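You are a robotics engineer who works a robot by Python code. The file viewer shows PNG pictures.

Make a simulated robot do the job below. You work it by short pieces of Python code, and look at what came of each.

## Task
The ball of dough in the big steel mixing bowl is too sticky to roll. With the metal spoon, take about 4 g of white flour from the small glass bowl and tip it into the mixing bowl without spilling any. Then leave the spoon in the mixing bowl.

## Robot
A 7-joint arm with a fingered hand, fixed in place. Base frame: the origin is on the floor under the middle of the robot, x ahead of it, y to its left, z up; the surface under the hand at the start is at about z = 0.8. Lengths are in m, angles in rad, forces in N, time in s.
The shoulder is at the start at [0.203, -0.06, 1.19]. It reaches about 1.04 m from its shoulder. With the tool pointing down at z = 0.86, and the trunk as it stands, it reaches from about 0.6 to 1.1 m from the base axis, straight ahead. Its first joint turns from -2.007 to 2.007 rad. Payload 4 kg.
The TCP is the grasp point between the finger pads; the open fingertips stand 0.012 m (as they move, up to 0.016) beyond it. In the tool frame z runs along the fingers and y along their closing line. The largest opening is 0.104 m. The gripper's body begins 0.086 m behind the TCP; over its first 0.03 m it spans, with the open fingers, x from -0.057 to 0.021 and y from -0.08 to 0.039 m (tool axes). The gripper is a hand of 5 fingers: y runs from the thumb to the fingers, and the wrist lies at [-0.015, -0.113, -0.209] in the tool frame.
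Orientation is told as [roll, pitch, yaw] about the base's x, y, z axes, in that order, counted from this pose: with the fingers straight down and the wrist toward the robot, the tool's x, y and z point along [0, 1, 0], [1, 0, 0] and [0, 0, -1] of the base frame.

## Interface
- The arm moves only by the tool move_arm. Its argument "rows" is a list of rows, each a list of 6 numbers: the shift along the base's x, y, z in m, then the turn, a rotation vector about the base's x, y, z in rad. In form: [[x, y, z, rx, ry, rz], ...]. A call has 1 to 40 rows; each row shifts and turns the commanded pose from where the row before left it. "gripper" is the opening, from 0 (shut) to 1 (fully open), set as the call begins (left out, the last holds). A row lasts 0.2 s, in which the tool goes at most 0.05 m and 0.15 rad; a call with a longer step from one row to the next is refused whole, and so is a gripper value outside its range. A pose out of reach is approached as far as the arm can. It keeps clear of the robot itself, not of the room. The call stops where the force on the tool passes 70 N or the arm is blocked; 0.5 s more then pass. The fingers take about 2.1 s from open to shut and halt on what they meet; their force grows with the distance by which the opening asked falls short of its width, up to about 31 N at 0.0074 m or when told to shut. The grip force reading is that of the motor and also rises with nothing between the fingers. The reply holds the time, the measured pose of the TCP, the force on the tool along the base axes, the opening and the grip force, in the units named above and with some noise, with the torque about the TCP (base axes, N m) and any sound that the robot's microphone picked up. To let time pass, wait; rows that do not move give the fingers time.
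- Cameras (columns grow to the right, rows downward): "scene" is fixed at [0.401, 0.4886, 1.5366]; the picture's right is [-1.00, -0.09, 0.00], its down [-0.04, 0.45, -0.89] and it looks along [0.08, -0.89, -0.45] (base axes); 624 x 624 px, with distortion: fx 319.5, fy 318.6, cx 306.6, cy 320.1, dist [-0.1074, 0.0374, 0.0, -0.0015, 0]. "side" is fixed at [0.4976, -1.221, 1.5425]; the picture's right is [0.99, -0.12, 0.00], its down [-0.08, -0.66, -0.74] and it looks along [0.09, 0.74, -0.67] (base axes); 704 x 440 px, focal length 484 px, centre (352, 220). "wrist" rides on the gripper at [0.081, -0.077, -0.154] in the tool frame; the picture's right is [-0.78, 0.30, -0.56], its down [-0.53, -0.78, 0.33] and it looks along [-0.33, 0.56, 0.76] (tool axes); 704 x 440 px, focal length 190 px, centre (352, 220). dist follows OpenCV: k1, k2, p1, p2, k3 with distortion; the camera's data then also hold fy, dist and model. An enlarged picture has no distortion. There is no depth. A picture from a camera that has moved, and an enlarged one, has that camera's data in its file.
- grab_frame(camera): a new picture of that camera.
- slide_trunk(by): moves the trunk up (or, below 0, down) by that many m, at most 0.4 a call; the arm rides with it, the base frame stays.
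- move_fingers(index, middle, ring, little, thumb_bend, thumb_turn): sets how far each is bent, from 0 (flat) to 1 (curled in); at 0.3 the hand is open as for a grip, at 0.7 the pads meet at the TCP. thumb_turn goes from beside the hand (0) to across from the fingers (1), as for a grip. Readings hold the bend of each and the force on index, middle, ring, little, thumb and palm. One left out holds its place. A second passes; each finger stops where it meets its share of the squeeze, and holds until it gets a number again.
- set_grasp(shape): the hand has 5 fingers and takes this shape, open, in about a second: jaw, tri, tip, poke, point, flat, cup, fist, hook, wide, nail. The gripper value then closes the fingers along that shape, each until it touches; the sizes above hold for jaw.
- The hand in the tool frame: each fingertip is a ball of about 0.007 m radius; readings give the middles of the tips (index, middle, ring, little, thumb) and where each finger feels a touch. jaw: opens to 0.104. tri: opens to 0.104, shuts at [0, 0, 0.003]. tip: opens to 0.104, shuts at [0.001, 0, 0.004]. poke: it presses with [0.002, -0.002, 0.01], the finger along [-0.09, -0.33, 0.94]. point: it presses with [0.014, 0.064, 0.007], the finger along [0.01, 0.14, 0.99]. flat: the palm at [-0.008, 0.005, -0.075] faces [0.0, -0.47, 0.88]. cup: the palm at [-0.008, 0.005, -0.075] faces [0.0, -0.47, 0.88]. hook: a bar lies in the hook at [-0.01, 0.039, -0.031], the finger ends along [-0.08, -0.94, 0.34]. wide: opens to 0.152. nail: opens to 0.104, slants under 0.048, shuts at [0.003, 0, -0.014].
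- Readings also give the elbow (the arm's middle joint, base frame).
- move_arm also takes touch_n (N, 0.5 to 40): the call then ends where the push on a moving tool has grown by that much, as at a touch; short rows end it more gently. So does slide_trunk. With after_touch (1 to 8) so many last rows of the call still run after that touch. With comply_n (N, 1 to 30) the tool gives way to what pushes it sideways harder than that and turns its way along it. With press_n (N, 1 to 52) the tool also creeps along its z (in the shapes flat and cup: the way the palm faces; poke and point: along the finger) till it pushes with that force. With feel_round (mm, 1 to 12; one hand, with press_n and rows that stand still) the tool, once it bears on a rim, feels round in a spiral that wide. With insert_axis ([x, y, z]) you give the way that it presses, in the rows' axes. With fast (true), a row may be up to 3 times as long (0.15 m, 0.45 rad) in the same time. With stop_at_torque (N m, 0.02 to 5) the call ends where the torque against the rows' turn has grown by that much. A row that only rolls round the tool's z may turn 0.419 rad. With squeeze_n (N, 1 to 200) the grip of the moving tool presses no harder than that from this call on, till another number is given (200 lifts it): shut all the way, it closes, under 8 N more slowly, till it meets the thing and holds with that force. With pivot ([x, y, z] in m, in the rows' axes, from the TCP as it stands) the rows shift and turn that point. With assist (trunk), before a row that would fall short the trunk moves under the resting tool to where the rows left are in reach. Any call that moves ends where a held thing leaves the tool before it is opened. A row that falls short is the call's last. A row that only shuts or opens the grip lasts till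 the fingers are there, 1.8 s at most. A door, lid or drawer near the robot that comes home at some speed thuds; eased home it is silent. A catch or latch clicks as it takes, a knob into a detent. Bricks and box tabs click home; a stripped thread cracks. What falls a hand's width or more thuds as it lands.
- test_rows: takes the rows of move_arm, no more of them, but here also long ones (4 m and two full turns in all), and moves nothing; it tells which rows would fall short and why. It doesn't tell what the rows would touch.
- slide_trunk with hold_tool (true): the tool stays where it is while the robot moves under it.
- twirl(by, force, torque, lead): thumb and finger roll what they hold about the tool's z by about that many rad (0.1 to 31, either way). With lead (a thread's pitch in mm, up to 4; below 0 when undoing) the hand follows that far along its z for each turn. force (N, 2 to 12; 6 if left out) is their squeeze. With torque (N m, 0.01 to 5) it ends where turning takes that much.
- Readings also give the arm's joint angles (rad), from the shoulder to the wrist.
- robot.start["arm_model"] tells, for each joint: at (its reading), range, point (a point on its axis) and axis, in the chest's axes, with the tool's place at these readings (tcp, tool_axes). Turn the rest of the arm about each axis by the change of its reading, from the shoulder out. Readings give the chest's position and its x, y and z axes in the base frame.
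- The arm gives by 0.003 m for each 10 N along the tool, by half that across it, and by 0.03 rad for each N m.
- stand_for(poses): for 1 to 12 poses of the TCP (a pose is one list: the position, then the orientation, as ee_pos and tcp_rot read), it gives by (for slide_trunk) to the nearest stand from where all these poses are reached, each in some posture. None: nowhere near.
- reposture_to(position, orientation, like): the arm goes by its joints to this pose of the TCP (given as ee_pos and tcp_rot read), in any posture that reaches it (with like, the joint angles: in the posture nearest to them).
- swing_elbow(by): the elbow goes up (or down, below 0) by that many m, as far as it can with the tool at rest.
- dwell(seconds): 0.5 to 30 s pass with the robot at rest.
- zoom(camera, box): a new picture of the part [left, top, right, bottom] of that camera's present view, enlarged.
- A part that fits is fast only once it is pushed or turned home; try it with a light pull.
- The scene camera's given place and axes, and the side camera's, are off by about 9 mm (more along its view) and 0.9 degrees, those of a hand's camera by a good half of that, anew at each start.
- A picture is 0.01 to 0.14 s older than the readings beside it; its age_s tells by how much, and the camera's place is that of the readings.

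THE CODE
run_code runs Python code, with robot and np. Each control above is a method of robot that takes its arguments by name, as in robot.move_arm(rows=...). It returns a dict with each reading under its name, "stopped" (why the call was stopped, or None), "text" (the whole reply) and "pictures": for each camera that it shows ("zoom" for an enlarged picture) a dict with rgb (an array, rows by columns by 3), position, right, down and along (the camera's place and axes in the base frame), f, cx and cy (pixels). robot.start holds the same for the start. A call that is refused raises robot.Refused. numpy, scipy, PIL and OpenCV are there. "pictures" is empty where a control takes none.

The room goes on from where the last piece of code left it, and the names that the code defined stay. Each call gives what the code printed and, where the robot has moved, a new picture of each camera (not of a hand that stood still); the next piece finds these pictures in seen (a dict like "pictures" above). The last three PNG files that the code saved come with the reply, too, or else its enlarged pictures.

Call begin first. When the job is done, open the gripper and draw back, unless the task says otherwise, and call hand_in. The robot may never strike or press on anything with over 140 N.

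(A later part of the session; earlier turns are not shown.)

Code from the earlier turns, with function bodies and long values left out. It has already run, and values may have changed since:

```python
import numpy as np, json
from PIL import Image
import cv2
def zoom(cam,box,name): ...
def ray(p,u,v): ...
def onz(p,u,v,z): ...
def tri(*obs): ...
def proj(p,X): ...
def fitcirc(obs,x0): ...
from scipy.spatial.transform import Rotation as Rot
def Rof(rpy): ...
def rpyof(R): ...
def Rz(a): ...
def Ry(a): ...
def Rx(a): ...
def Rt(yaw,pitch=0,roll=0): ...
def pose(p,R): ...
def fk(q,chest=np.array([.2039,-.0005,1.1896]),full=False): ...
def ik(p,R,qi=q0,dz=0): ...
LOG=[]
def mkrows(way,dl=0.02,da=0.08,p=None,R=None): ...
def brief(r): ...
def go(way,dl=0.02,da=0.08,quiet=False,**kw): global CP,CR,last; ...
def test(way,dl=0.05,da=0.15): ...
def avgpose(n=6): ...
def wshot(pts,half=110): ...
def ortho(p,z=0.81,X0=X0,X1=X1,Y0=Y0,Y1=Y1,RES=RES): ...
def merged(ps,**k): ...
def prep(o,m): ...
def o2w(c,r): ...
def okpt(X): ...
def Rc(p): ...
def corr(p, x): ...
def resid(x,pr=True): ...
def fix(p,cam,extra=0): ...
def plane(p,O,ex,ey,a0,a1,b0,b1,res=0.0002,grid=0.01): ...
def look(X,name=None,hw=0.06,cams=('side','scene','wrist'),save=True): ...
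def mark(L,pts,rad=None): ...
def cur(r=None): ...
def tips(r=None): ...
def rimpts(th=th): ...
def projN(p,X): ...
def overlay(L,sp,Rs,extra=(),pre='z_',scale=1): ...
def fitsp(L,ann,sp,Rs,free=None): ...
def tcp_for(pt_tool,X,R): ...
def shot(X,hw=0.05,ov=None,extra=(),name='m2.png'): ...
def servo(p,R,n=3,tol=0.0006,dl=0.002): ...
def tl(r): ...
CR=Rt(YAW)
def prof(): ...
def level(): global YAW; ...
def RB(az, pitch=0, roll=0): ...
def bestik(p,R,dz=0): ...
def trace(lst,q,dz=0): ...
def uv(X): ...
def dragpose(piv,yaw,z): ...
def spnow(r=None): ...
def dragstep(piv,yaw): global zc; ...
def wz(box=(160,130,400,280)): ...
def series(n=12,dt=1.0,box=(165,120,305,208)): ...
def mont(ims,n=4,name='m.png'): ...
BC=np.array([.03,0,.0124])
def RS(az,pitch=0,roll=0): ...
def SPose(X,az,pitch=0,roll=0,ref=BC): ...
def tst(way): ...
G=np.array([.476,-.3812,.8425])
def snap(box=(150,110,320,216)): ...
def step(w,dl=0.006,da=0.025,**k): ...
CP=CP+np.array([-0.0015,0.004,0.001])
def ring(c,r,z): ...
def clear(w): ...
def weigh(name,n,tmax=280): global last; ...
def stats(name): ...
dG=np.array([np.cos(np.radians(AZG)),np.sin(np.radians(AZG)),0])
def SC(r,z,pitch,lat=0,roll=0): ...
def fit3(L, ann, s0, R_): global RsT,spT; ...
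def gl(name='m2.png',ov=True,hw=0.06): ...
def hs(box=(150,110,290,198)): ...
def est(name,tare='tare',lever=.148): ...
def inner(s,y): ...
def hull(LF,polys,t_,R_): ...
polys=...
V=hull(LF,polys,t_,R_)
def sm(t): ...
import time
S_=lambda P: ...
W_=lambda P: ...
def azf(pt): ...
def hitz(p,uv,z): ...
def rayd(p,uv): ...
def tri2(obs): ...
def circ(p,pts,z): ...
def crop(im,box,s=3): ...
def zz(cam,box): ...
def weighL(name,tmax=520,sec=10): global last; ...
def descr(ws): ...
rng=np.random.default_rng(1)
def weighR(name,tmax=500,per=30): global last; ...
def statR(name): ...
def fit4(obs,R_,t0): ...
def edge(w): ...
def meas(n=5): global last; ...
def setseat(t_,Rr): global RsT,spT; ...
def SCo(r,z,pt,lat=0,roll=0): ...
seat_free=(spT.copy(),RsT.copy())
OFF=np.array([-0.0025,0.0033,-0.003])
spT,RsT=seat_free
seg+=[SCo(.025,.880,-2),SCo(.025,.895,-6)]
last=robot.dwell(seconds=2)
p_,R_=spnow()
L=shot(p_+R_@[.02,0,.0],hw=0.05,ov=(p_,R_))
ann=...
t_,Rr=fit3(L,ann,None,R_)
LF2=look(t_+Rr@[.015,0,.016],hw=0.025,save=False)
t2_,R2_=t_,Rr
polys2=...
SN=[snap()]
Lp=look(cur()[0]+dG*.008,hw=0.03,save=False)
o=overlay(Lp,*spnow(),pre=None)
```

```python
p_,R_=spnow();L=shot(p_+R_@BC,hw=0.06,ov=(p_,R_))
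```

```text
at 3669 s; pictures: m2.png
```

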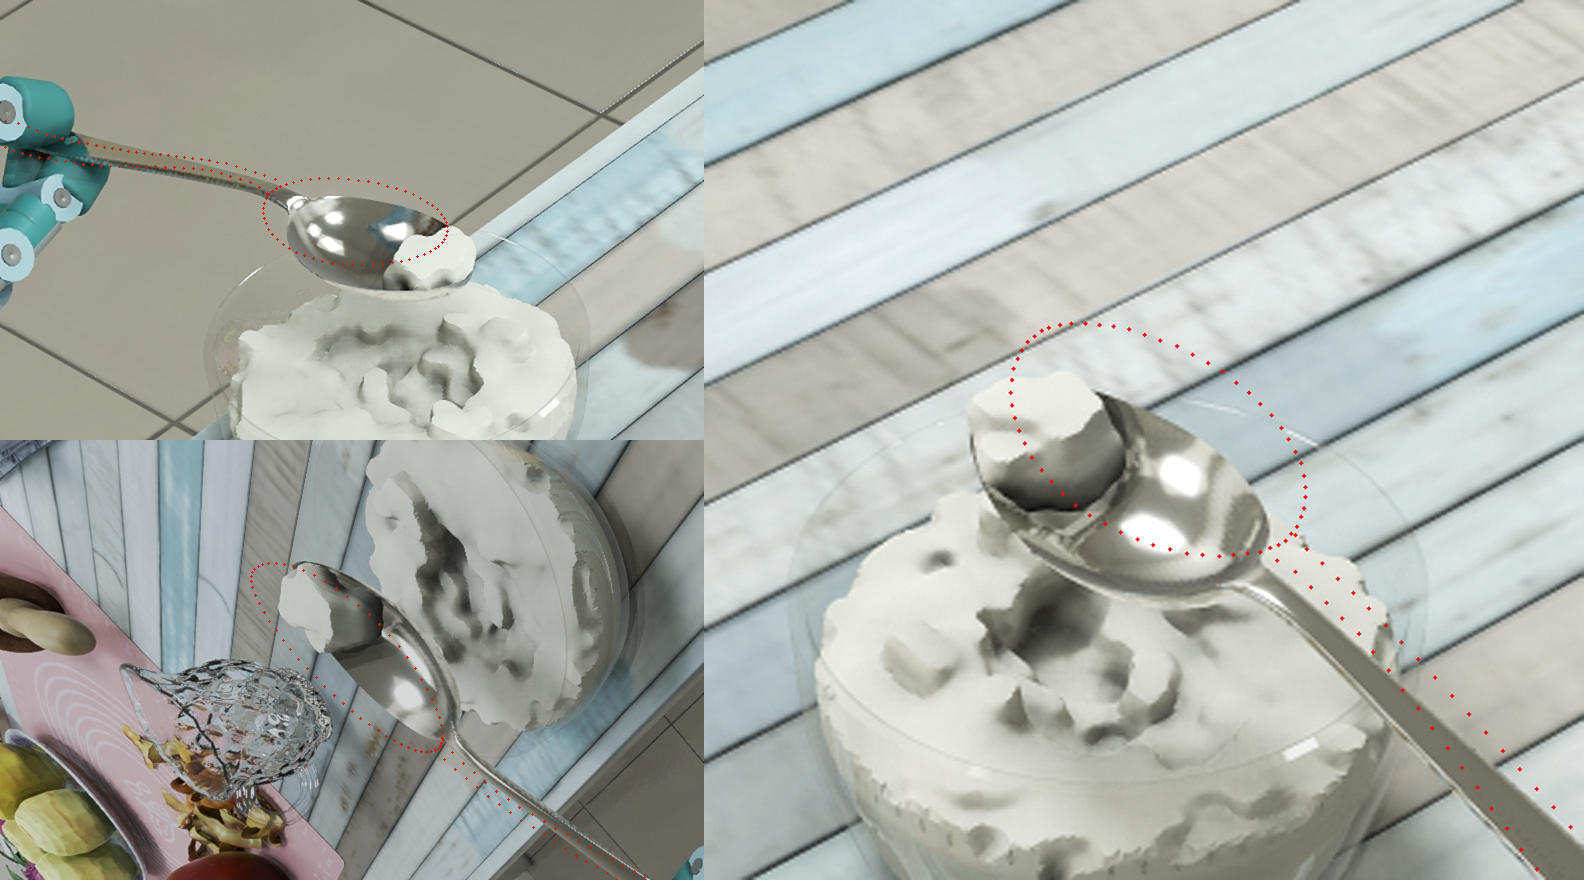

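```python
obs=[(L['side'],{'rim':[(288,232),(300,260),(335,282),(390,291),(440,288),(440,222),(400,204),(340,196)],'neck':(297,205)}),
 (L['scene'],{'rim':S_([(970,445),(995,500),(1050,555),(1120,585),(1200,590),(1268,545),(1245,485),(1180,432),(1110,396)]),'neck':S_([(1250,583)])[0]}),
 (L['wrist'],{'rim':W_([(296,565),(335,655),(370,697),(420,735),(345,577),(400,618),(440,670)]),'neck':W_([(455,735)])[0]}),
 (Lp['scene'],{'han':S_([(900,232),(1000,338),(1100,445),(1200,538),(1260,572),(900,182),(1000,275),(1120,383),(1255,497),(1300,540)]),'end':S_([(1302,568)])[0]}),
 (Lp['side'],{'han':[(330,217),(420,236),(520,255),(600,270),(700,288),(410,183),(480,200),(560,217),(660,238)]}),
 (Lp['wrist'],{'han':W_([(100,487),(200,555),(300,620),(380,680),(20,484),(150,578),(290,682)])})]
t_,Rr=fit4(obs,R_,p_); setseat(t_,Rr)
OFF=np.array([-0.004,0.005,-0.0035])
def WP_(az,pt=4): return SPose(np.array([G[0],G[1],.895])-OFF,az,pt)
for az in (-42,-50,-58,-66): print(clear(WP_(az)))
test([WP_(a) for a in (-45,-55,-66)])
Mg=np.arange(.037,.0505,.0001);Tg=np.arange(-15,15.01,.1)
from scipy.ndimage import gaussian_filter1d
from scipy.special import ndtr
def qmean(x,s=.00015):
    return sum(.01*ndtr((x-th)/s) for th in (.005,.015,.025,.035,.045,.055))
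def upd(P,az,Tm,n,dt,sw=.25):
    P=gaussian_filter1d(P,max(sw*dt**.5/.1,.3),axis=1,mode='constant')
    A_=np.radians(-(az+Tg))[None,:]
    ll=-n*((qmean(Mg[:,None]*np.sin(A_))-Tm[0])**2+(qmean(Mg[:,None]*np.cos(A_))-Tm[1])**2)/(2*.0202**2)
    P=P*np.exp(ll-ll.max());return P/P.sum()
def post(P):
    pm_=P.sum(1);m=pm_@Mg;pt_=P.sum(0);th_=pt_@Tg
    return m,np.sqrt(pm_@(Mg-m)**2),th_,np.sqrt(pt_@(Tg-th_)**2)
def wmed(v,w):
    i=np.argsort(v.ravel());c=np.cumsum(w.ravel()[i]);return v.ravel()[i][np.searchsorted(c,c[-1]*rng.uniform(.4,.6))]
TH={}
def thr(name,tmax=500,n=16,pose_=WP_,lo=-66,hi=-42):
    global last
    S=TH.setdefault(name,dict(P=np.ones((len(Mg),1))*np.exp(-Tg**2/2/2.5**2)[None,:],D=[],t=last['time']))
    t0=time.time();k=len(S['D'])
    CX=-np.degrees(np.arcsin(.035/Mg))[:,None]-Tg[None,:];CY=-np.degrees(np.arccos(.025/Mg))[:,None]-Tg[None,:]
    while time.time()-t0<tmax:
        az=float(np.clip(wmed(CX if k%2 else CY,S['P']),lo,hi))
        r=go(pose_(az),dl=.004,da=.025,quiet=True); r=robot.dwell(seconds=.5);Ts=[];Fs=[]
        for i in range(n):
            r=robot.move_arm(rows=[[0]*6]);Ts.append(r['wrist_torque']);Fs.append(r['contact_force'][2])
        last=r;Rs_=cur()[1]@RsT;azm=np.degrees(np.arctan2(-Rs_[1,0],-Rs_[0,0]))
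        Tm=np.mean(Ts,0);S['P']=upd(S['P'],az,Tm,n,r['time']-S['t']);S['t']=r['time'];S['D'].append([r['time'],az,azm,n,*Tm,np.mean(Fs)]);k+=1
        if k%10==0: print(k,r['time'],np.round(post(S['P']),5),[r['finger forces'][j] for j in (0,1,4)])
        if r['stopped'] or r['finger forces'][4]<6: print('BREAK');break
    print(name,k,np.round(post(S['P']),5))
r=go([SPose(np.array([G[0],G[1],.895])-OFF,-44,-2),WP_(-50)],dl=.003,da=.015)
SN=[snap()]
thr('l2',tmax=420)
SN.append(snap());Image.fromarray(np.hstack(SN)).save('m3.png')
p_,R_=spnow();L=shot(p_+R_@BC,hw=0.06,ov=(p_,R_))
Lp=look(cur()[0]+dG*.008,hw=0.03,save=False);o=overlay(Lp,*spnow(),pre=None)
Image.fromarray(np.hstack([np.vstack([o['side'],o['wrist']]),cv2.resize(o['scene'],(880,880),interpolation=cv2.INTER_CUBIC)])).save('m1.png')
```

```text
rms 0.78
[0.1567 0.0431 0.0084] [[-0.965, -0.008, 0.263], [-0.261, 0.156, -0.953], [-0.033, -0.988, -0.152]]
az,pitch,roll [-42.8  -1.8   1.6]
index [153.9  -0.4   2.9]
middle [170.7  -0.1  -0.1]
thumb [163.1  -0.    2.5]
{'hs': 371, 'hg': 47, 'ho': 239, 'hz': np.float64(0.84), 'han_s': 338, 'bowl_s': 278, 'han_g': 46, 'bowl_g': 43}
{'hs': 388, 'hg': 47, 'ho': 228, 'hz': np.float64(0.84), 'han_s': 339, 'bowl_s': 278, 'han_g': 46, 'bowl_g': 43}
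{'hs': 403, 'hg': 47, 'ho': 215, 'hz': np.float64(0.84), 'han_s': 338, 'bowl_s': 278, 'han_g': 46, 'bowl_g': 43}
{'hs': 412, 'hg': 48, 'ho': 201, 'hz': np.float64(0.84), 'han_s': 337, 'bowl_s': 279, 'han_g': 46, 'bowl_g': 43}
would fall short: row 3 (row 3: joint 4 at its end (1 is at the shoulder); short by 0.014 m and 0.105 rad; the last pose is in reach with the trunk moved by 0.05 m; with assist the robot looks for a place from which the rows are in reach)
fingertips at the last pose, as now bent (base frame): [[0.425, -0.267, 0.884], [0.417, -0.251, 0.882], [0.349, -0.26, 0.896], [0.339, -0.252, 0.896], [0.42, -0.257, 0.893]]
t 3673.2 pos [0.3882, -0.2803, 0.887] rot [0.968, 1.292, -1.488] F [0.5, 0.1, 0.3] T [0.02, 0.05, 0.0] w 0.0001 ff [6.8, 1.9, 0.0, 0.1, 8.4, 0.1] stopped None
   > touch: [[0.0095, -0.0004, 0.0028], [-0.0074, -0.002, 0.0034], -, -, [0.0001, -0.0025, 0.0018]]
   > joints allow a turn about the tool's z of: [3.491, -1.745]
  err [-0.0042  0.0059 -0.0041] [ 0.005  0.007 -0.003] q [1.393, 0.984, -0.143, 2.456, 1.48, 0.84, -0.757]
10 3746.4 [0.0464 0.0008 0.8679 0.9812] [6.5, 2.6, 8.7]
20 3816.9 [0.046  0.0004 1.9995 1.3204] [6.5, 3.1, 9.0]
30 3887.4 [0.0462 0.0003 0.6657 0.9122] [7.3, 2.6, 9.4]
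l2 31 [ 0.0461  0.0003 -0.0781  0.9782]
at 3894 s; pictures: scene, wrist, side, m3.png, m2.png, m1.png
```

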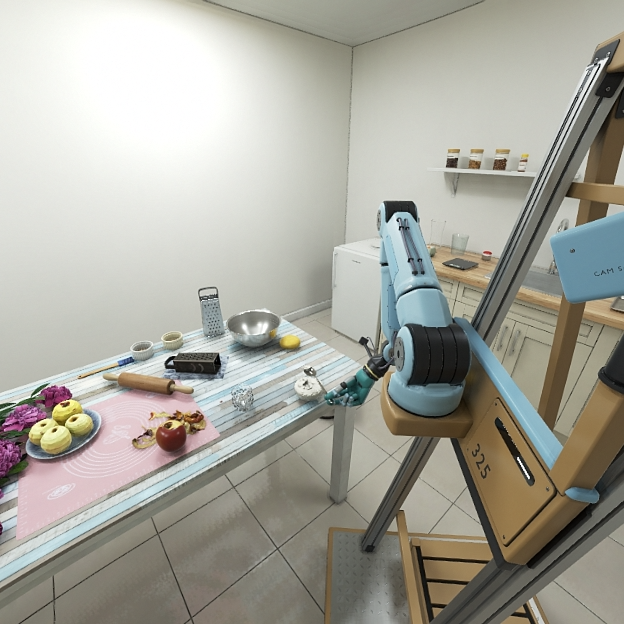

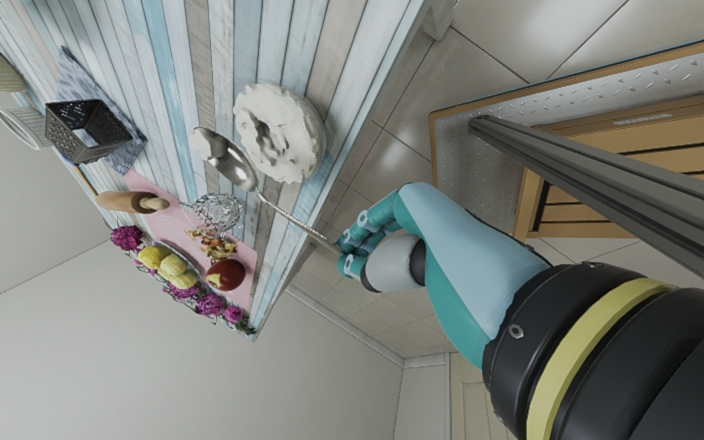

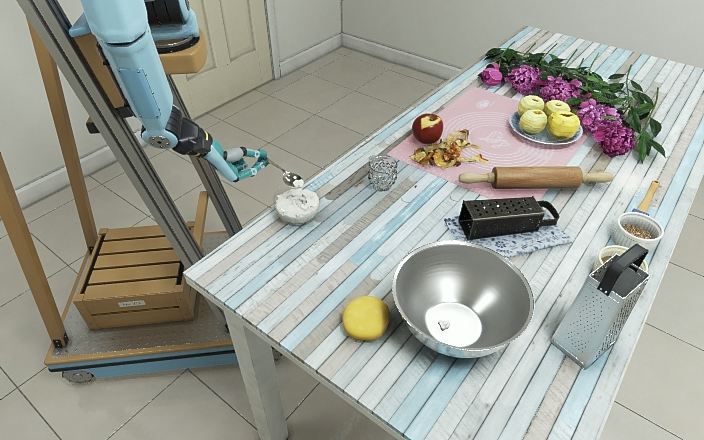

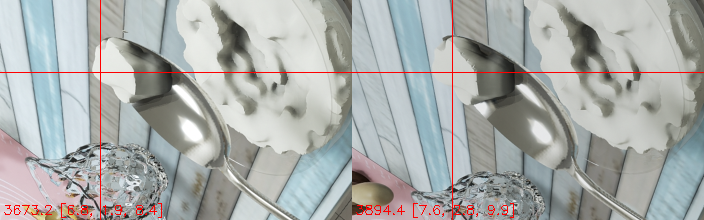

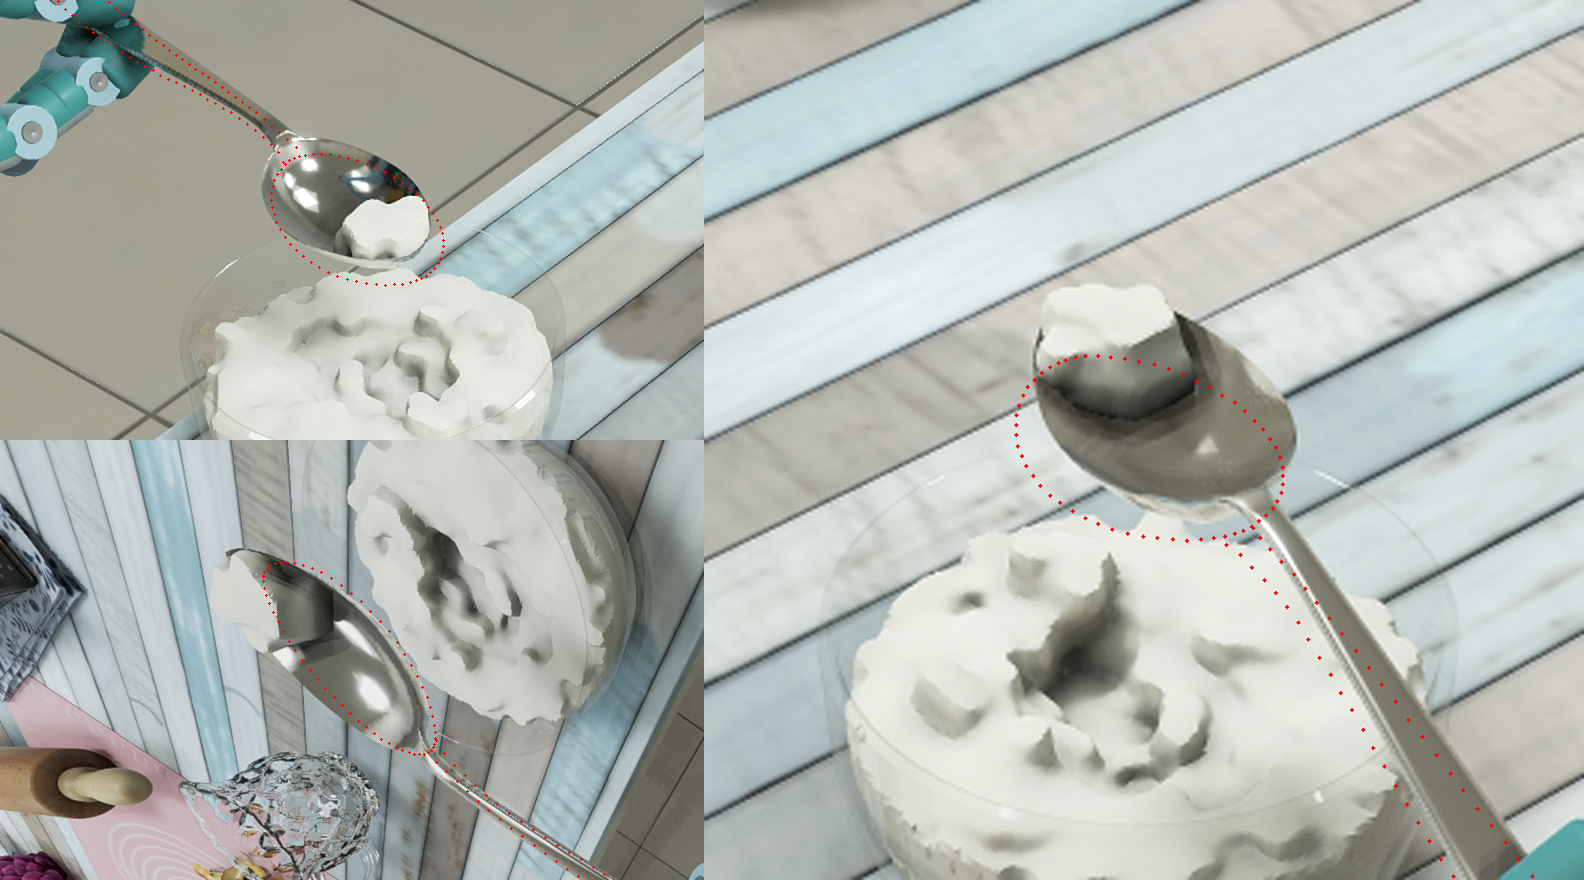

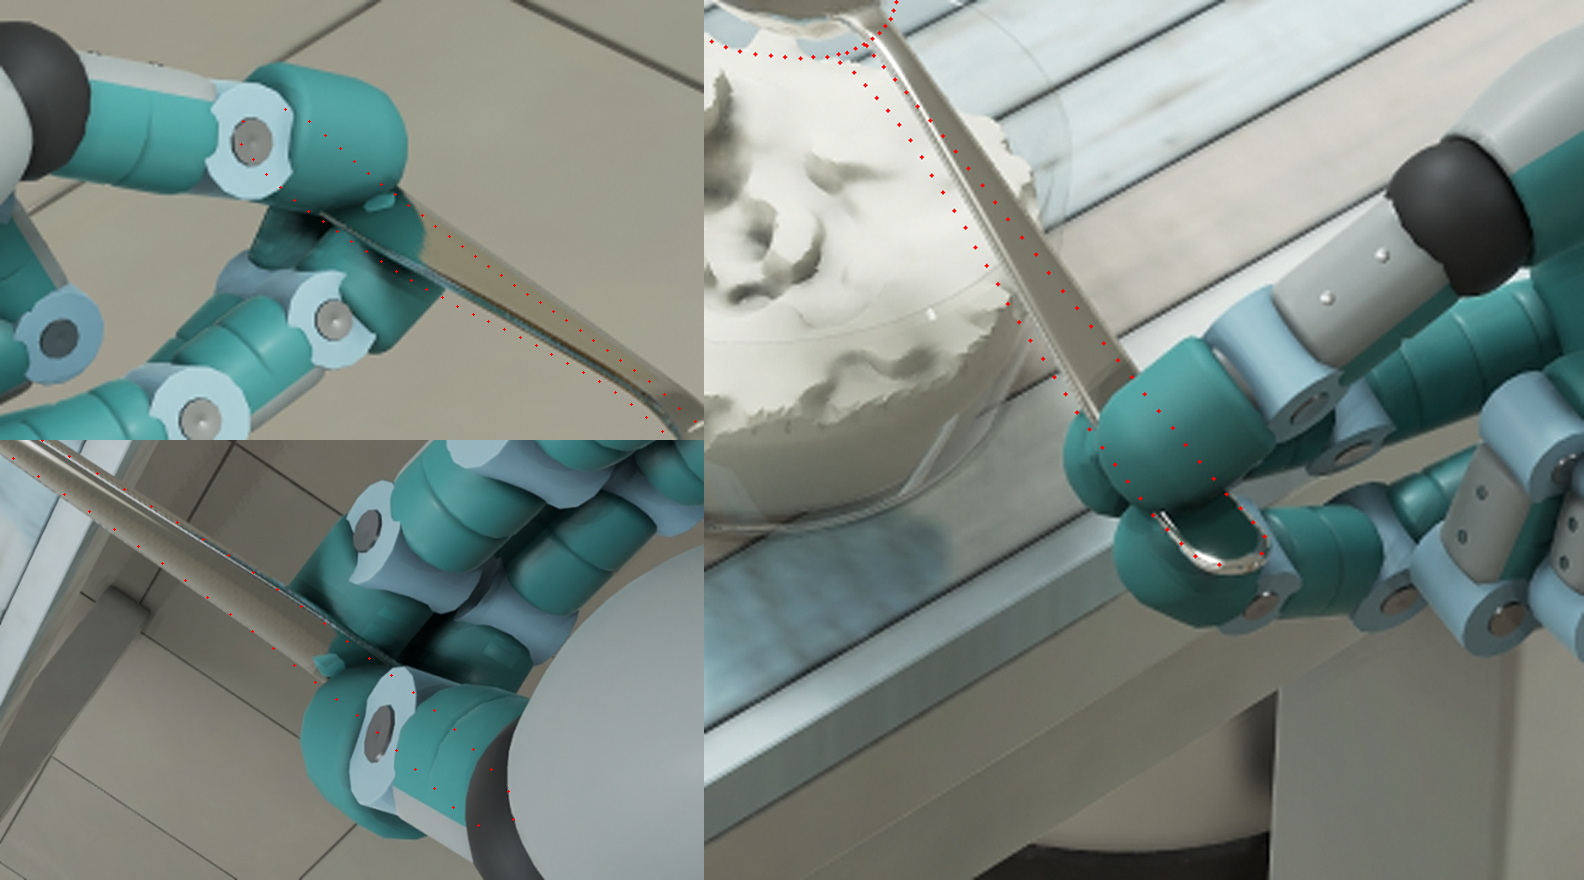

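```python
D=np.array(TH['l2']['D']);np.set_printoptions(linewidth=200)
print(D[np.argsort(D[:,1])].round(4))
print(cur()[0]-CP,Rot.from_matrix(cur()[1]@CR.T).as_rotvec(),last['joint angles'],last['trunk travel left (down, up)'] if 'trunk travel left (down, up)' in last else [k for k in last])
for lo,hi in ((-70,-57),(-57,-53),(-53,-50),(-50,-40)):
    m=(D[:,1]>=lo)&(D[:,1]<hi)
    if m.any(): print(lo,hi,m.sum(),D[m,1].mean().round(1),D[m,4:8].mean(0).round(4),'+-',(.02/np.sqrt(16*m.sum())).round(4))
print(sum('short' in l for l in LOG[-60:]))
```

```text
[[3711.1     -60.5424  -60.673    16.        0.0419    0.015     0.0031   -0.4375]
 [3781.3     -60.0984  -60.3318   16.        0.0431    0.02     -0.0019   -0.2688]
 [3852.      -59.8985  -59.9606   16.        0.0431    0.0194    0.0031   -0.3   ]
 [3880.3     -59.6984  -59.7192   16.        0.0356    0.0131   -0.0025   -0.5875]
 [3866.2     -59.5397  -59.6045   16.        0.0306    0.0313   -0.0019   -0.4125]
 [3838.3     -59.3773  -59.2522   16.        0.035     0.0325    0.0019   -0.5812]
 [3795.4     -59.2799  -59.4313   16.        0.0538    0.0219   -0.005    -0.3562]
 [3694.1     -58.9931  -58.7621   16.        0.0369    0.03      0.005    -0.2375]
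 [3725.5     -58.8111  -58.8181   16.        0.0475    0.0175    0.0019   -0.4188]
 [3824.1     -58.7336  -58.6236   16.        0.0419    0.0288    0.005    -0.7062]
 [3809.6     -58.5984  -58.6251   16.        0.0438    0.0231    0.       -0.3562]
 [3767.2     -58.5193  -58.809    16.        0.0362    0.0363    0.0038   -0.3938]
 [3753.4     -58.3793  -58.7316   16.        0.04      0.025    -0.0094   -0.5312]
 [3894.4     -57.9556  -57.7947   16.        0.0262    0.0187   -0.0006   -0.4125]
 [3739.6     -57.4651  -57.4368   16.        0.0319    0.035     0.       -0.525 ]
 [3679.7     -55.1698  -55.2467   16.        0.04      0.0306   -0.0019   -0.6562]
 [3845.      -52.8651  -52.9259   16.        0.0406    0.035     0.0025   -0.4688]
 [3873.2     -52.3954  -52.6287   16.        0.0388    0.0312    0.0025   -0.5312]
 [3718.      -52.0075  -52.2013   16.        0.0419    0.0262    0.0031   -0.7188]
 [3831.2     -51.8875  -51.724    16.        0.0362    0.0281    0.0012   -0.4312]
 [3859.1     -51.5409  -51.8704   16.        0.0338    0.0225    0.0013   -0.4438]
 [3788.5     -51.5075  -51.8183   16.        0.035     0.0275    0.0113   -0.425 ]
 [3746.4     -51.4409  -51.8548   16.        0.045     0.0306    0.       -0.3312]
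 [3774.1     -51.2834  -51.5614   16.        0.0275    0.0325   -0.0119   -0.275 ]
 [3802.7     -51.0839  -51.3483   16.        0.0356    0.035    -0.0025   -0.5188]
 [3887.4     -51.0409  -51.11     16.        0.0463    0.0262   -0.       -0.5625]
 [3816.9     -50.6839  -50.8316   16.        0.0306    0.0275    0.0062   -0.5063]
 [3732.8     -50.4954  -50.7292   16.        0.0338    0.0319    0.       -0.6125]
 [3701.4     -50.2971  -50.6813   16.        0.0281    0.0281    0.0019   -0.4   ]
 [3760.3     -50.2409  -50.5573   16.        0.0338    0.0256    0.0056   -0.625 ]
 [3686.5     -48.0681  -48.249    16.        0.0294    0.0381    0.0075   -0.6   ]]
[-0.0053  0.0066 -0.0039] [0.0106 0.0066 0.0028] [1.485, 1.0, -0.03, 2.538, 1.693, 0.789, -0.88] [-0.728, 0.182]
-70 -57 15 -59.1 [ 0.0392  0.0245  0.0002 -0.435 ] +- 0.0013
-57 -53 1 -55.2 [ 0.04    0.0306 -0.0019 -0.6562] +- 0.005
-53 -50 14 -51.3 [ 0.0362  0.0292  0.0015 -0.4893] +- 0.0013
-50 -40 1 -48.1 [ 0.0294  0.0381  0.0075 -0.6   ] +- 0.005
0
at 3894 s; pictures: none, as the robot has not moved
```

```python
obs=[(L['side'],{'rim':[(263,185),(275,220),(310,247),(360,260),(410,258),(425,195),(390,162),(340,141)],'neck':(282,139)}),
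 (L['scene'],{'rim':S_([(1033,360),(1045,415),(1090,470),(1150,497),(1215,502),(1296,440),(1275,385),(1230,340),(1185,314)]),'neck':S_([(1250,503)])[0]}),
 (L['wrist'],{'rim':W_([(228,552),(280,668),(330,715),(385,747),(290,567),(350,607),(400,670)]),'neck':W_([(428,755)])[0]}),
 (Lp['scene'],{'han':S_([(930,140),(1000,268),(1095,420),(1160,520),(1205,565),(950,112),(1040,238),(1135,370),(1230,495),(1265,540)]),'end':S_([(1245,572)])[0]}),
 (Lp['side'],{'han':[(330,218),(420,277),(520,330),(620,385),(420,205),(500,263),(600,337)]}),
 (Lp['wrist'],{'han':W_([(100,475),(200,537),(300,598),(380,650),(20,465),(150,558),(300,665)])})]
t_,Rr=fit4(obs,R_,p_); setseat(t_,Rr)
def levers(t_,Rr,p=None):
    p=cur()[0] if p is None else p
    return [np.linalg.norm((t_+Rr@np.array(q)-p)[:2]).round(4) for q in ([.07,0,.007],[.012,0,.0135])]
print(levers(t_,Rr)); seat_l2=(spT.copy(),RsT.copy())
dump=[WP_(-48)]+[SCo(*a) for a in ((.022,.885,15),(.016,.872,32),(.010,.862,50),(.006,.856,66),(.003,.853,78),(.001,.852,88),(0,.852,97))]
for w in dump: print(clear((w[0]+OFF,w[1])))
test(dump)
```

```text
rms 0.84
[0.1603 0.0348 0.0031] [[-0.979, -0.03, 0.203], [-0.205, 0.153, -0.967], [-0.002, -0.988, -0.155]]
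az,pitch,roll [-59.    1.2  -0.1]
index [155.2  -1.    2.9]
middle [172.2  -0.3   0.9]
thumb [164.5  -0.4   3.1]
[np.float64(0.094), np.float64(0.1518)]
{'hs': 379, 'hg': 56, 'ho': 236, 'hz': np.float64(0.84), 'han_s': 345, 'bowl_s': 285, 'han_g': 43, 'bowl_g': 44}
{'hs': 361, 'hg': 70, 'ho': 248, 'hz': np.float64(0.871), 'han_s': 351, 'bowl_s': 293, 'han_g': 47, 'bowl_g': 41}
{'hs': 332, 'hg': 84, 'ho': 247, 'hz': np.float64(0.899), 'han_s': 350, 'bowl_s': 300, 'han_g': 51, 'bowl_g': 38}
{'hs': 293, 'hg': 97, 'ho': 239, 'hz': np.float64(0.93), 'han_s': 343, 'bowl_s': 307, 'han_g': 57, 'bowl_g': 38}
{'hs': 256, 'hg': 108, 'ho': 228, 'hz': np.float64(0.954), 'han_s': 333, 'bowl_s': 312, 'han_g': 65, 'bowl_g': 38}
{'hs': 229, 'hg': 116, 'ho': 202, 'hz': np.float64(0.949), 'han_s': 324, 'bowl_s': 315, 'han_g': 70, 'bowl_g': 37}
{'hs': 208, 'hg': 124, 'ho': 178, 'hz': np.float64(0.933), 'han_s': 315, 'bowl_s': 315, 'han_g': 75, 'bowl_g': 37}
{'hs': 182, 'hg': 126, 'ho': 157, 'hz': np.float64(0.917), 'han_s': 306, 'bowl_s': 307, 'han_g': 71, 'bowl_g': 37}
every row is in reach
fingertips at the last pose, as now bent (base frame): [[0.475, -0.378, 1.007], [0.474, -0.378, 1.026], [0.438, -0.437, 1.041], [0.434, -0.442, 1.053], [0.48, -0.385, 1.017]]
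at 3894 s; pictures: scene, wrist, side
```

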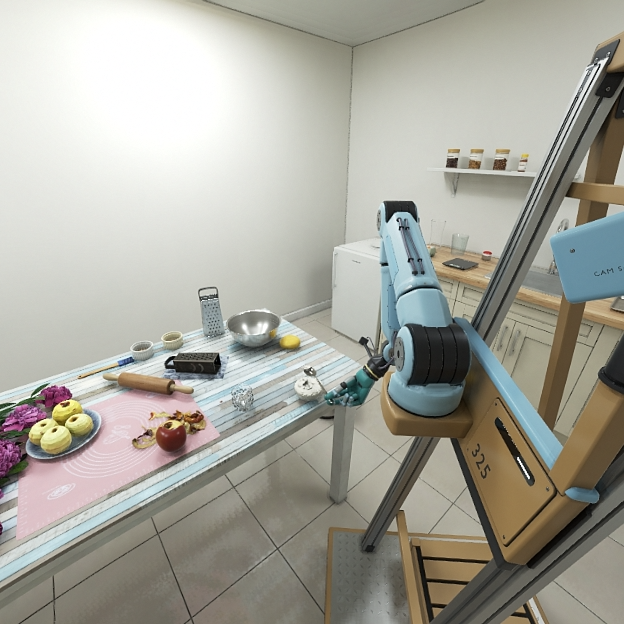

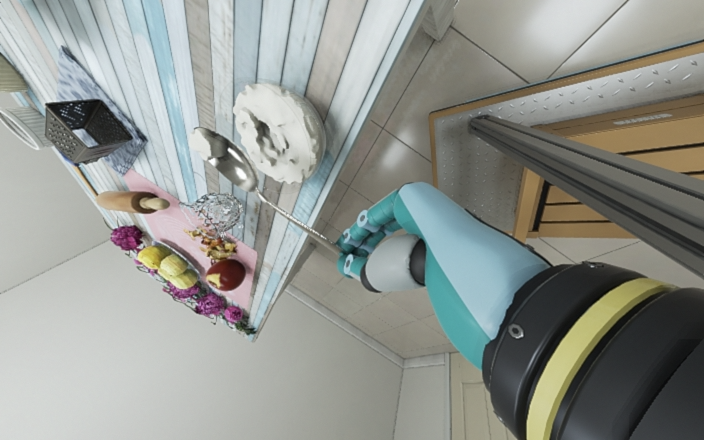

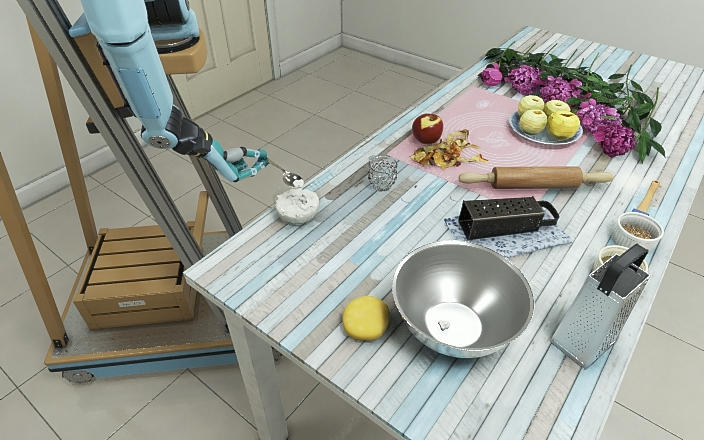

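```python
dump=[WP_(-48)]+[SCo(*a) for a in ((.018,.885,15),(.010,.872,32),(.002,.861,50),(-.004,.854,66),(-.008,.851,78),(-.011,.851,88),(-.012,.851,95))]
r=go(dump,dl=.003,da=.02)
last=robot.dwell(seconds=2)
L=gl()
```

```text
t 3914.4 pos [0.4617, -0.3724, 1.014] rot [-1.578, 0.146, 2.516] F [-0.2, 0.2, -0.2] T [-0.01, 0.01, 0.0] w 0.0001 ff [6.2, 4.3, 0.1, 0.0, 10.1, 0.1] stopped None
   > touch: [[0.0076, -0.002, 0.0021], [-0.0083, -0.0008, 0.0035], -, -, [0.0007, -0.003, 0.0018]]
   > joints allow a turn about the tool's z of: [0.873, -3.316]
  err [-0.0056  0.0046 -0.0049] [0.01  0.01  0.005] q [1.051, 1.065, -0.183, 1.634, 0.461, 1.96, 1.497]
at 3916 s; pictures: scene, wrist, side, m2.png
```

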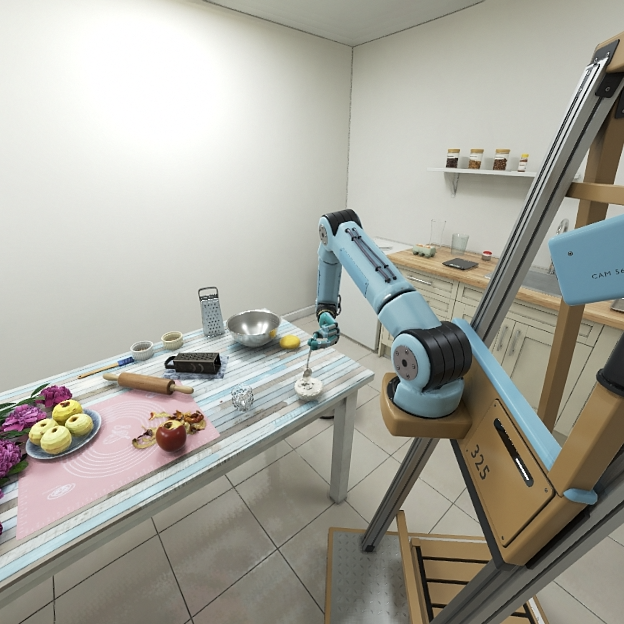

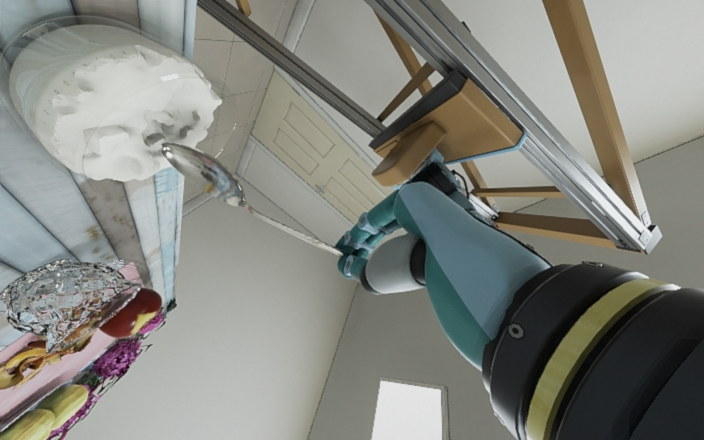

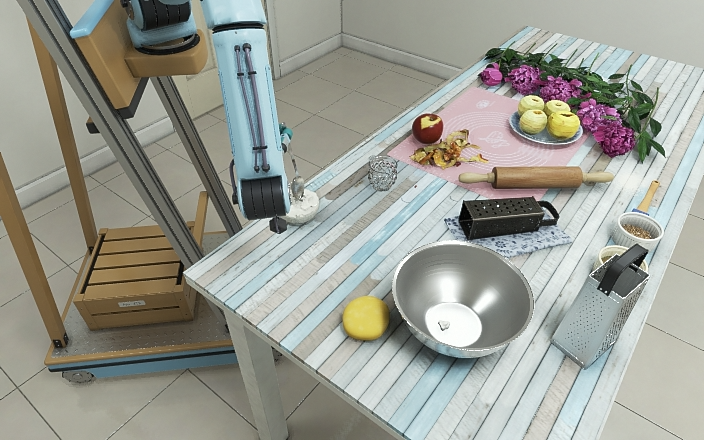

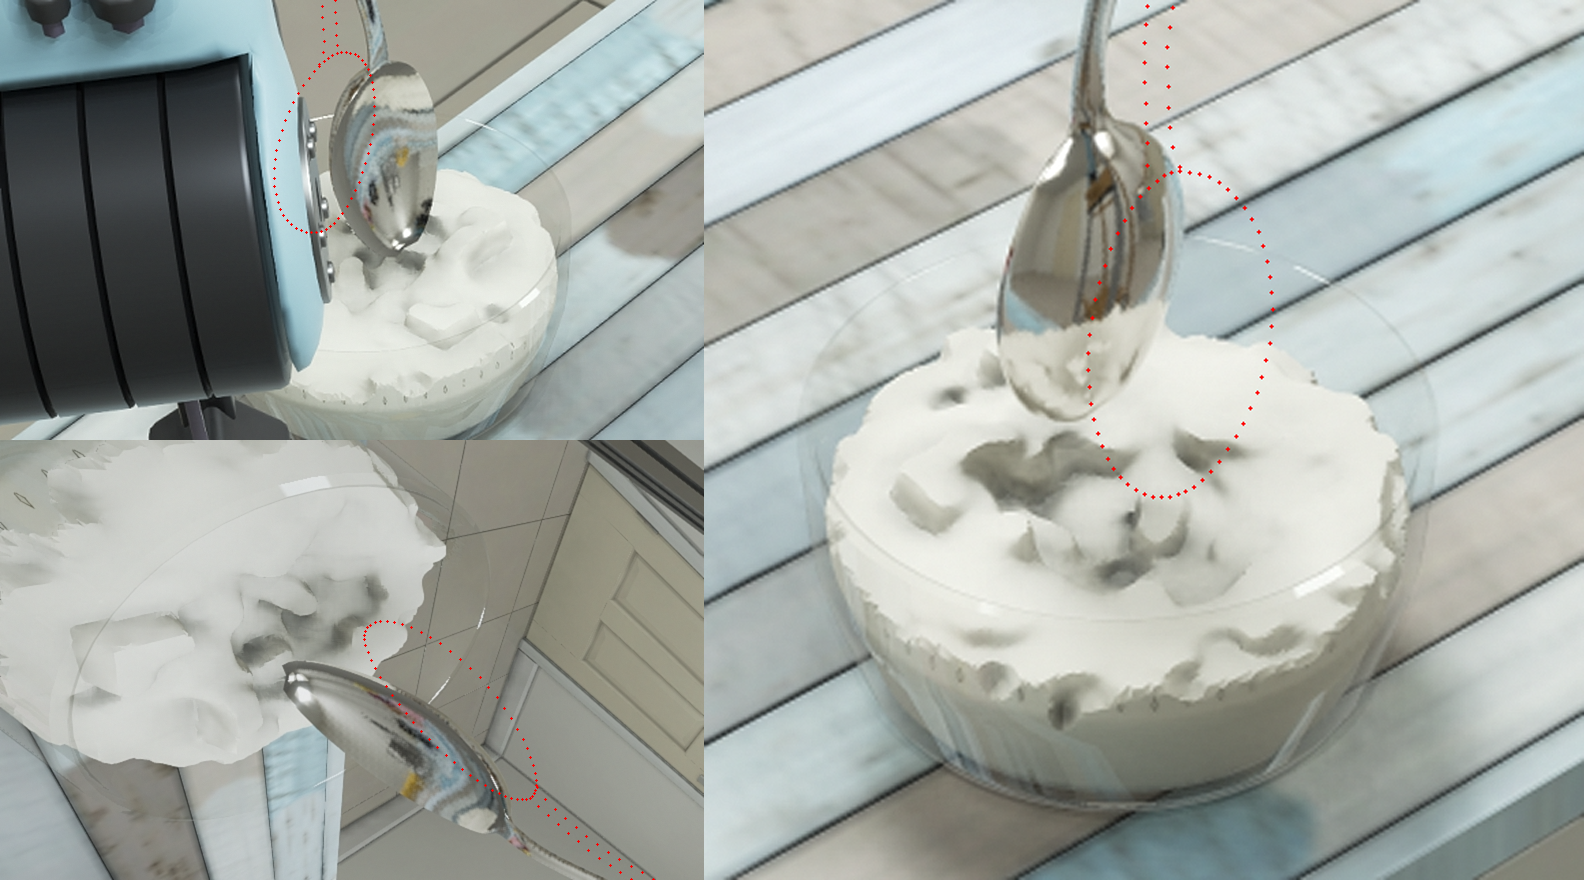

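```python
def WQ_(az,pt=4): return SPose(np.array([G[0],G[1],.935])+dG*.03-OFF,az,pt)
wy=[SCo(*a) for a in ((-.011,.862,85),(-.004,.875,62),(.015,.895,35),(.04,.92,15))]+[WQ_(-50)]
for w in wy+[WQ_(-64)]: print(clear((w[0]+OFF,w[1])))
test(wy+[WQ_(-58),WQ_(-64)])
r=go(wy,dl=.005,da=.025)
last=robot.dwell(seconds=2)
p_,R_=spnow();L=shot(p_+R_@BC,hw=0.06,ov=(p_,R_),name='m3.png')
thr('t2',tmax=440,pose_=WQ_,lo=-64,hi=-42)
p_,R_=spnow();L=shot(p_+R_@BC,hw=0.06,ov=(p_,R_))
Lp=look(cur()[0]+dG*.008,hw=0.03,save=False);o=overlay(Lp,*spnow(),pre=None)
Image.fromarray(np.hstack([np.vstack([o['side'],o['wrist']]),cv2.resize(o['scene'],(880,880),interpolation=cv2.INTER_CUBIC)])).save('m1.png')
D=np.array(TH['t2']['D']);print(D[np.argsort(D[:,1])][:,[0,1,2,4,5,7]].round(4));print(D[:,4:8].mean(0),D[:,1].mean())
```

```text
{'hs': 228, 'hg': 132, 'ho': 201, 'hz': np.float64(0.948), 'han_s': 331, 'bowl_s': 327, 'han_g': 75, 'bowl_g': 36}
{'hs': 282, 'hg': 126, 'ho': 246, 'hz': np.float64(0.966), 'han_s': 348, 'bowl_s': 319, 'han_g': 75, 'bowl_g': 41}
{'hs': 335, 'hg': 102, 'ho': 255, 'hz': np.float64(0.929), 'han_s': 350, 'bowl_s': 300, 'han_g': 75, 'bowl_g': 54}
{'hs': 356, 'hg': 72, 'ho': 239, 'hz': np.float64(0.906), 'han_s': 335, 'bowl_s': 275, 'han_g': 85, 'bowl_g': 63}
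{'hs': 367, 'hg': 47, 'ho': 214, 'hz': np.float64(0.88), 'han_s': 318, 'bowl_s': 257, 'han_g': 77, 'bowl_g': 68}
{'hs': 391, 'hg': 46, 'ho': 190, 'hz': np.float64(0.88), 'han_s': 316, 'bowl_s': 257, 'han_g': 78, 'bowl_g': 68}
every row is in reach
fingertips at the last pose, as now bent (base frame): [[0.442, -0.289, 0.925], [0.435, -0.273, 0.921], [0.367, -0.288, 0.937], [0.356, -0.279, 0.938], [0.438, -0.28, 0.931]]
t 3930.6 pos [0.409, -0.2997, 0.9277] rot [0.785, 1.349, -1.64] F [0.1, -0.4, -0.7] T [0.05, 0.07, -0.01] w 0.0001 ff [6.6, 2.6, 0.0, 0.0, 8.8, 0.0] stopped None
   > touch: [[0.0101, 0.0003, 0.003], [-0.0079, -0.0033, 0.0034], -, -, [0.0001, -0.0029, 0.0026]]
   > joints allow a turn about the tool's z of: [3.316, -1.396]
  err [-0.004   0.0064 -0.0039] [0.014 0.012 0.001] q [1.703, 0.862, 0.267, 2.419, 1.07, 0.543, -0.239]
10 3995.5 [0.0441 0.0006 4.2226 0.9961] [6.3, 3.7, 9.5]
20 4059.0 [0.0438 0.0002 2.8075 0.9058] [6.3, 3.7, 9.5]
30 4121.1 [0.0439 0.0002 4.3488 1.0071] [6.2, 3.7, 9.5]
t2 34 [0.0439 0.0002 4.2822 0.8711]
[[4140.3     -60.0863  -60.2627    0.0438    0.0262   -0.475 ]
 [3964.5     -59.6439  -59.5524    0.0356    0.0175   -0.5938]
 [4001.6     -59.5765  -59.5928    0.0425    0.0169   -0.35  ]
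 [4027.4     -59.4661  -59.2014    0.04      0.0181   -0.4375]
 [4127.4     -59.2863  -59.1441    0.0369    0.0325   -0.3438]
 [4114.9     -59.1956  -58.9403    0.0319    0.0225   -0.4188]
 [4040.1     -59.1044  -58.9515    0.0388    0.0206   -0.4438]
 [3977.1     -59.0661  -59.0671    0.0475    0.0256   -0.275 ]
 [4102.5     -59.0044  -59.0126    0.0375    0.0275   -0.425 ]
 [3989.5     -58.9344  -59.1065    0.035     0.0356   -0.25  ]
 [4090.1     -58.7956  -58.5927    0.0425    0.0319   -0.2062]
 [4052.8     -58.6127  -58.7715    0.0325    0.0238   -0.375 ]
 [4014.8     -58.5956  -58.8223    0.0519    0.0275   -0.5562]
 [4077.9     -58.1344  -57.8836    0.0456    0.0325   -0.2625]
 [4065.6     -57.9765  -58.0108    0.0406    0.0256   -0.3562]
 [4146.5     -57.943   -58.1662    0.0419    0.0269   -0.3875]
 [4133.9     -57.828   -57.8404    0.035     0.0262   -0.2688]
 [3995.5     -57.6918  -57.5746    0.0438    0.0256   -0.4875]
 [3951.7     -57.4292  -57.1774    0.0406    0.04     -0.3813]
 [3983.2     -57.2714  -57.3566    0.0388    0.0325   -0.4125]
 [4096.4     -57.243   -57.7409    0.0412    0.0269   -0.4375]
 [4108.7     -56.8714  -56.9763    0.0375    0.0275   -0.3625]
 [4083.9     -56.7699  -57.0298    0.0356    0.0425   -0.3188]
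 [4046.7     -56.6937  -56.645     0.035     0.0262   -0.3938]
 [4033.7     -56.5699  -56.8684    0.0312    0.0344   -0.175 ]
 [4059.      -56.3176  -56.268     0.0406    0.0456   -0.4312]
 [4121.1     -56.2982  -56.4373    0.0275    0.03     -0.4062]
 [3971.      -56.2982  -56.253     0.0219    0.0425   -0.3188]
 [4008.1     -56.2714  -56.0962    0.0369    0.0313   -0.2875]
 [4020.9     -56.128   -56.203     0.0231    0.0331   -0.4812]
 [3945.6     -55.8752  -55.8425    0.0306    0.0331   -0.4312]
 [4071.7     -55.643   -55.5056    0.0319    0.0275   -0.4562]
 [3939.3     -54.9118  -54.9188    0.0319    0.0306   -0.4312]
 [3957.8     -54.8982  -55.2386    0.0256    0.0375   -0.5312]]
[ 0.0369  0.0295  0.0007 -0.3873] -57.65976364672462
at 4147 s; pictures: scene, wrist, side, m3.png, m2.png, m1.png
```

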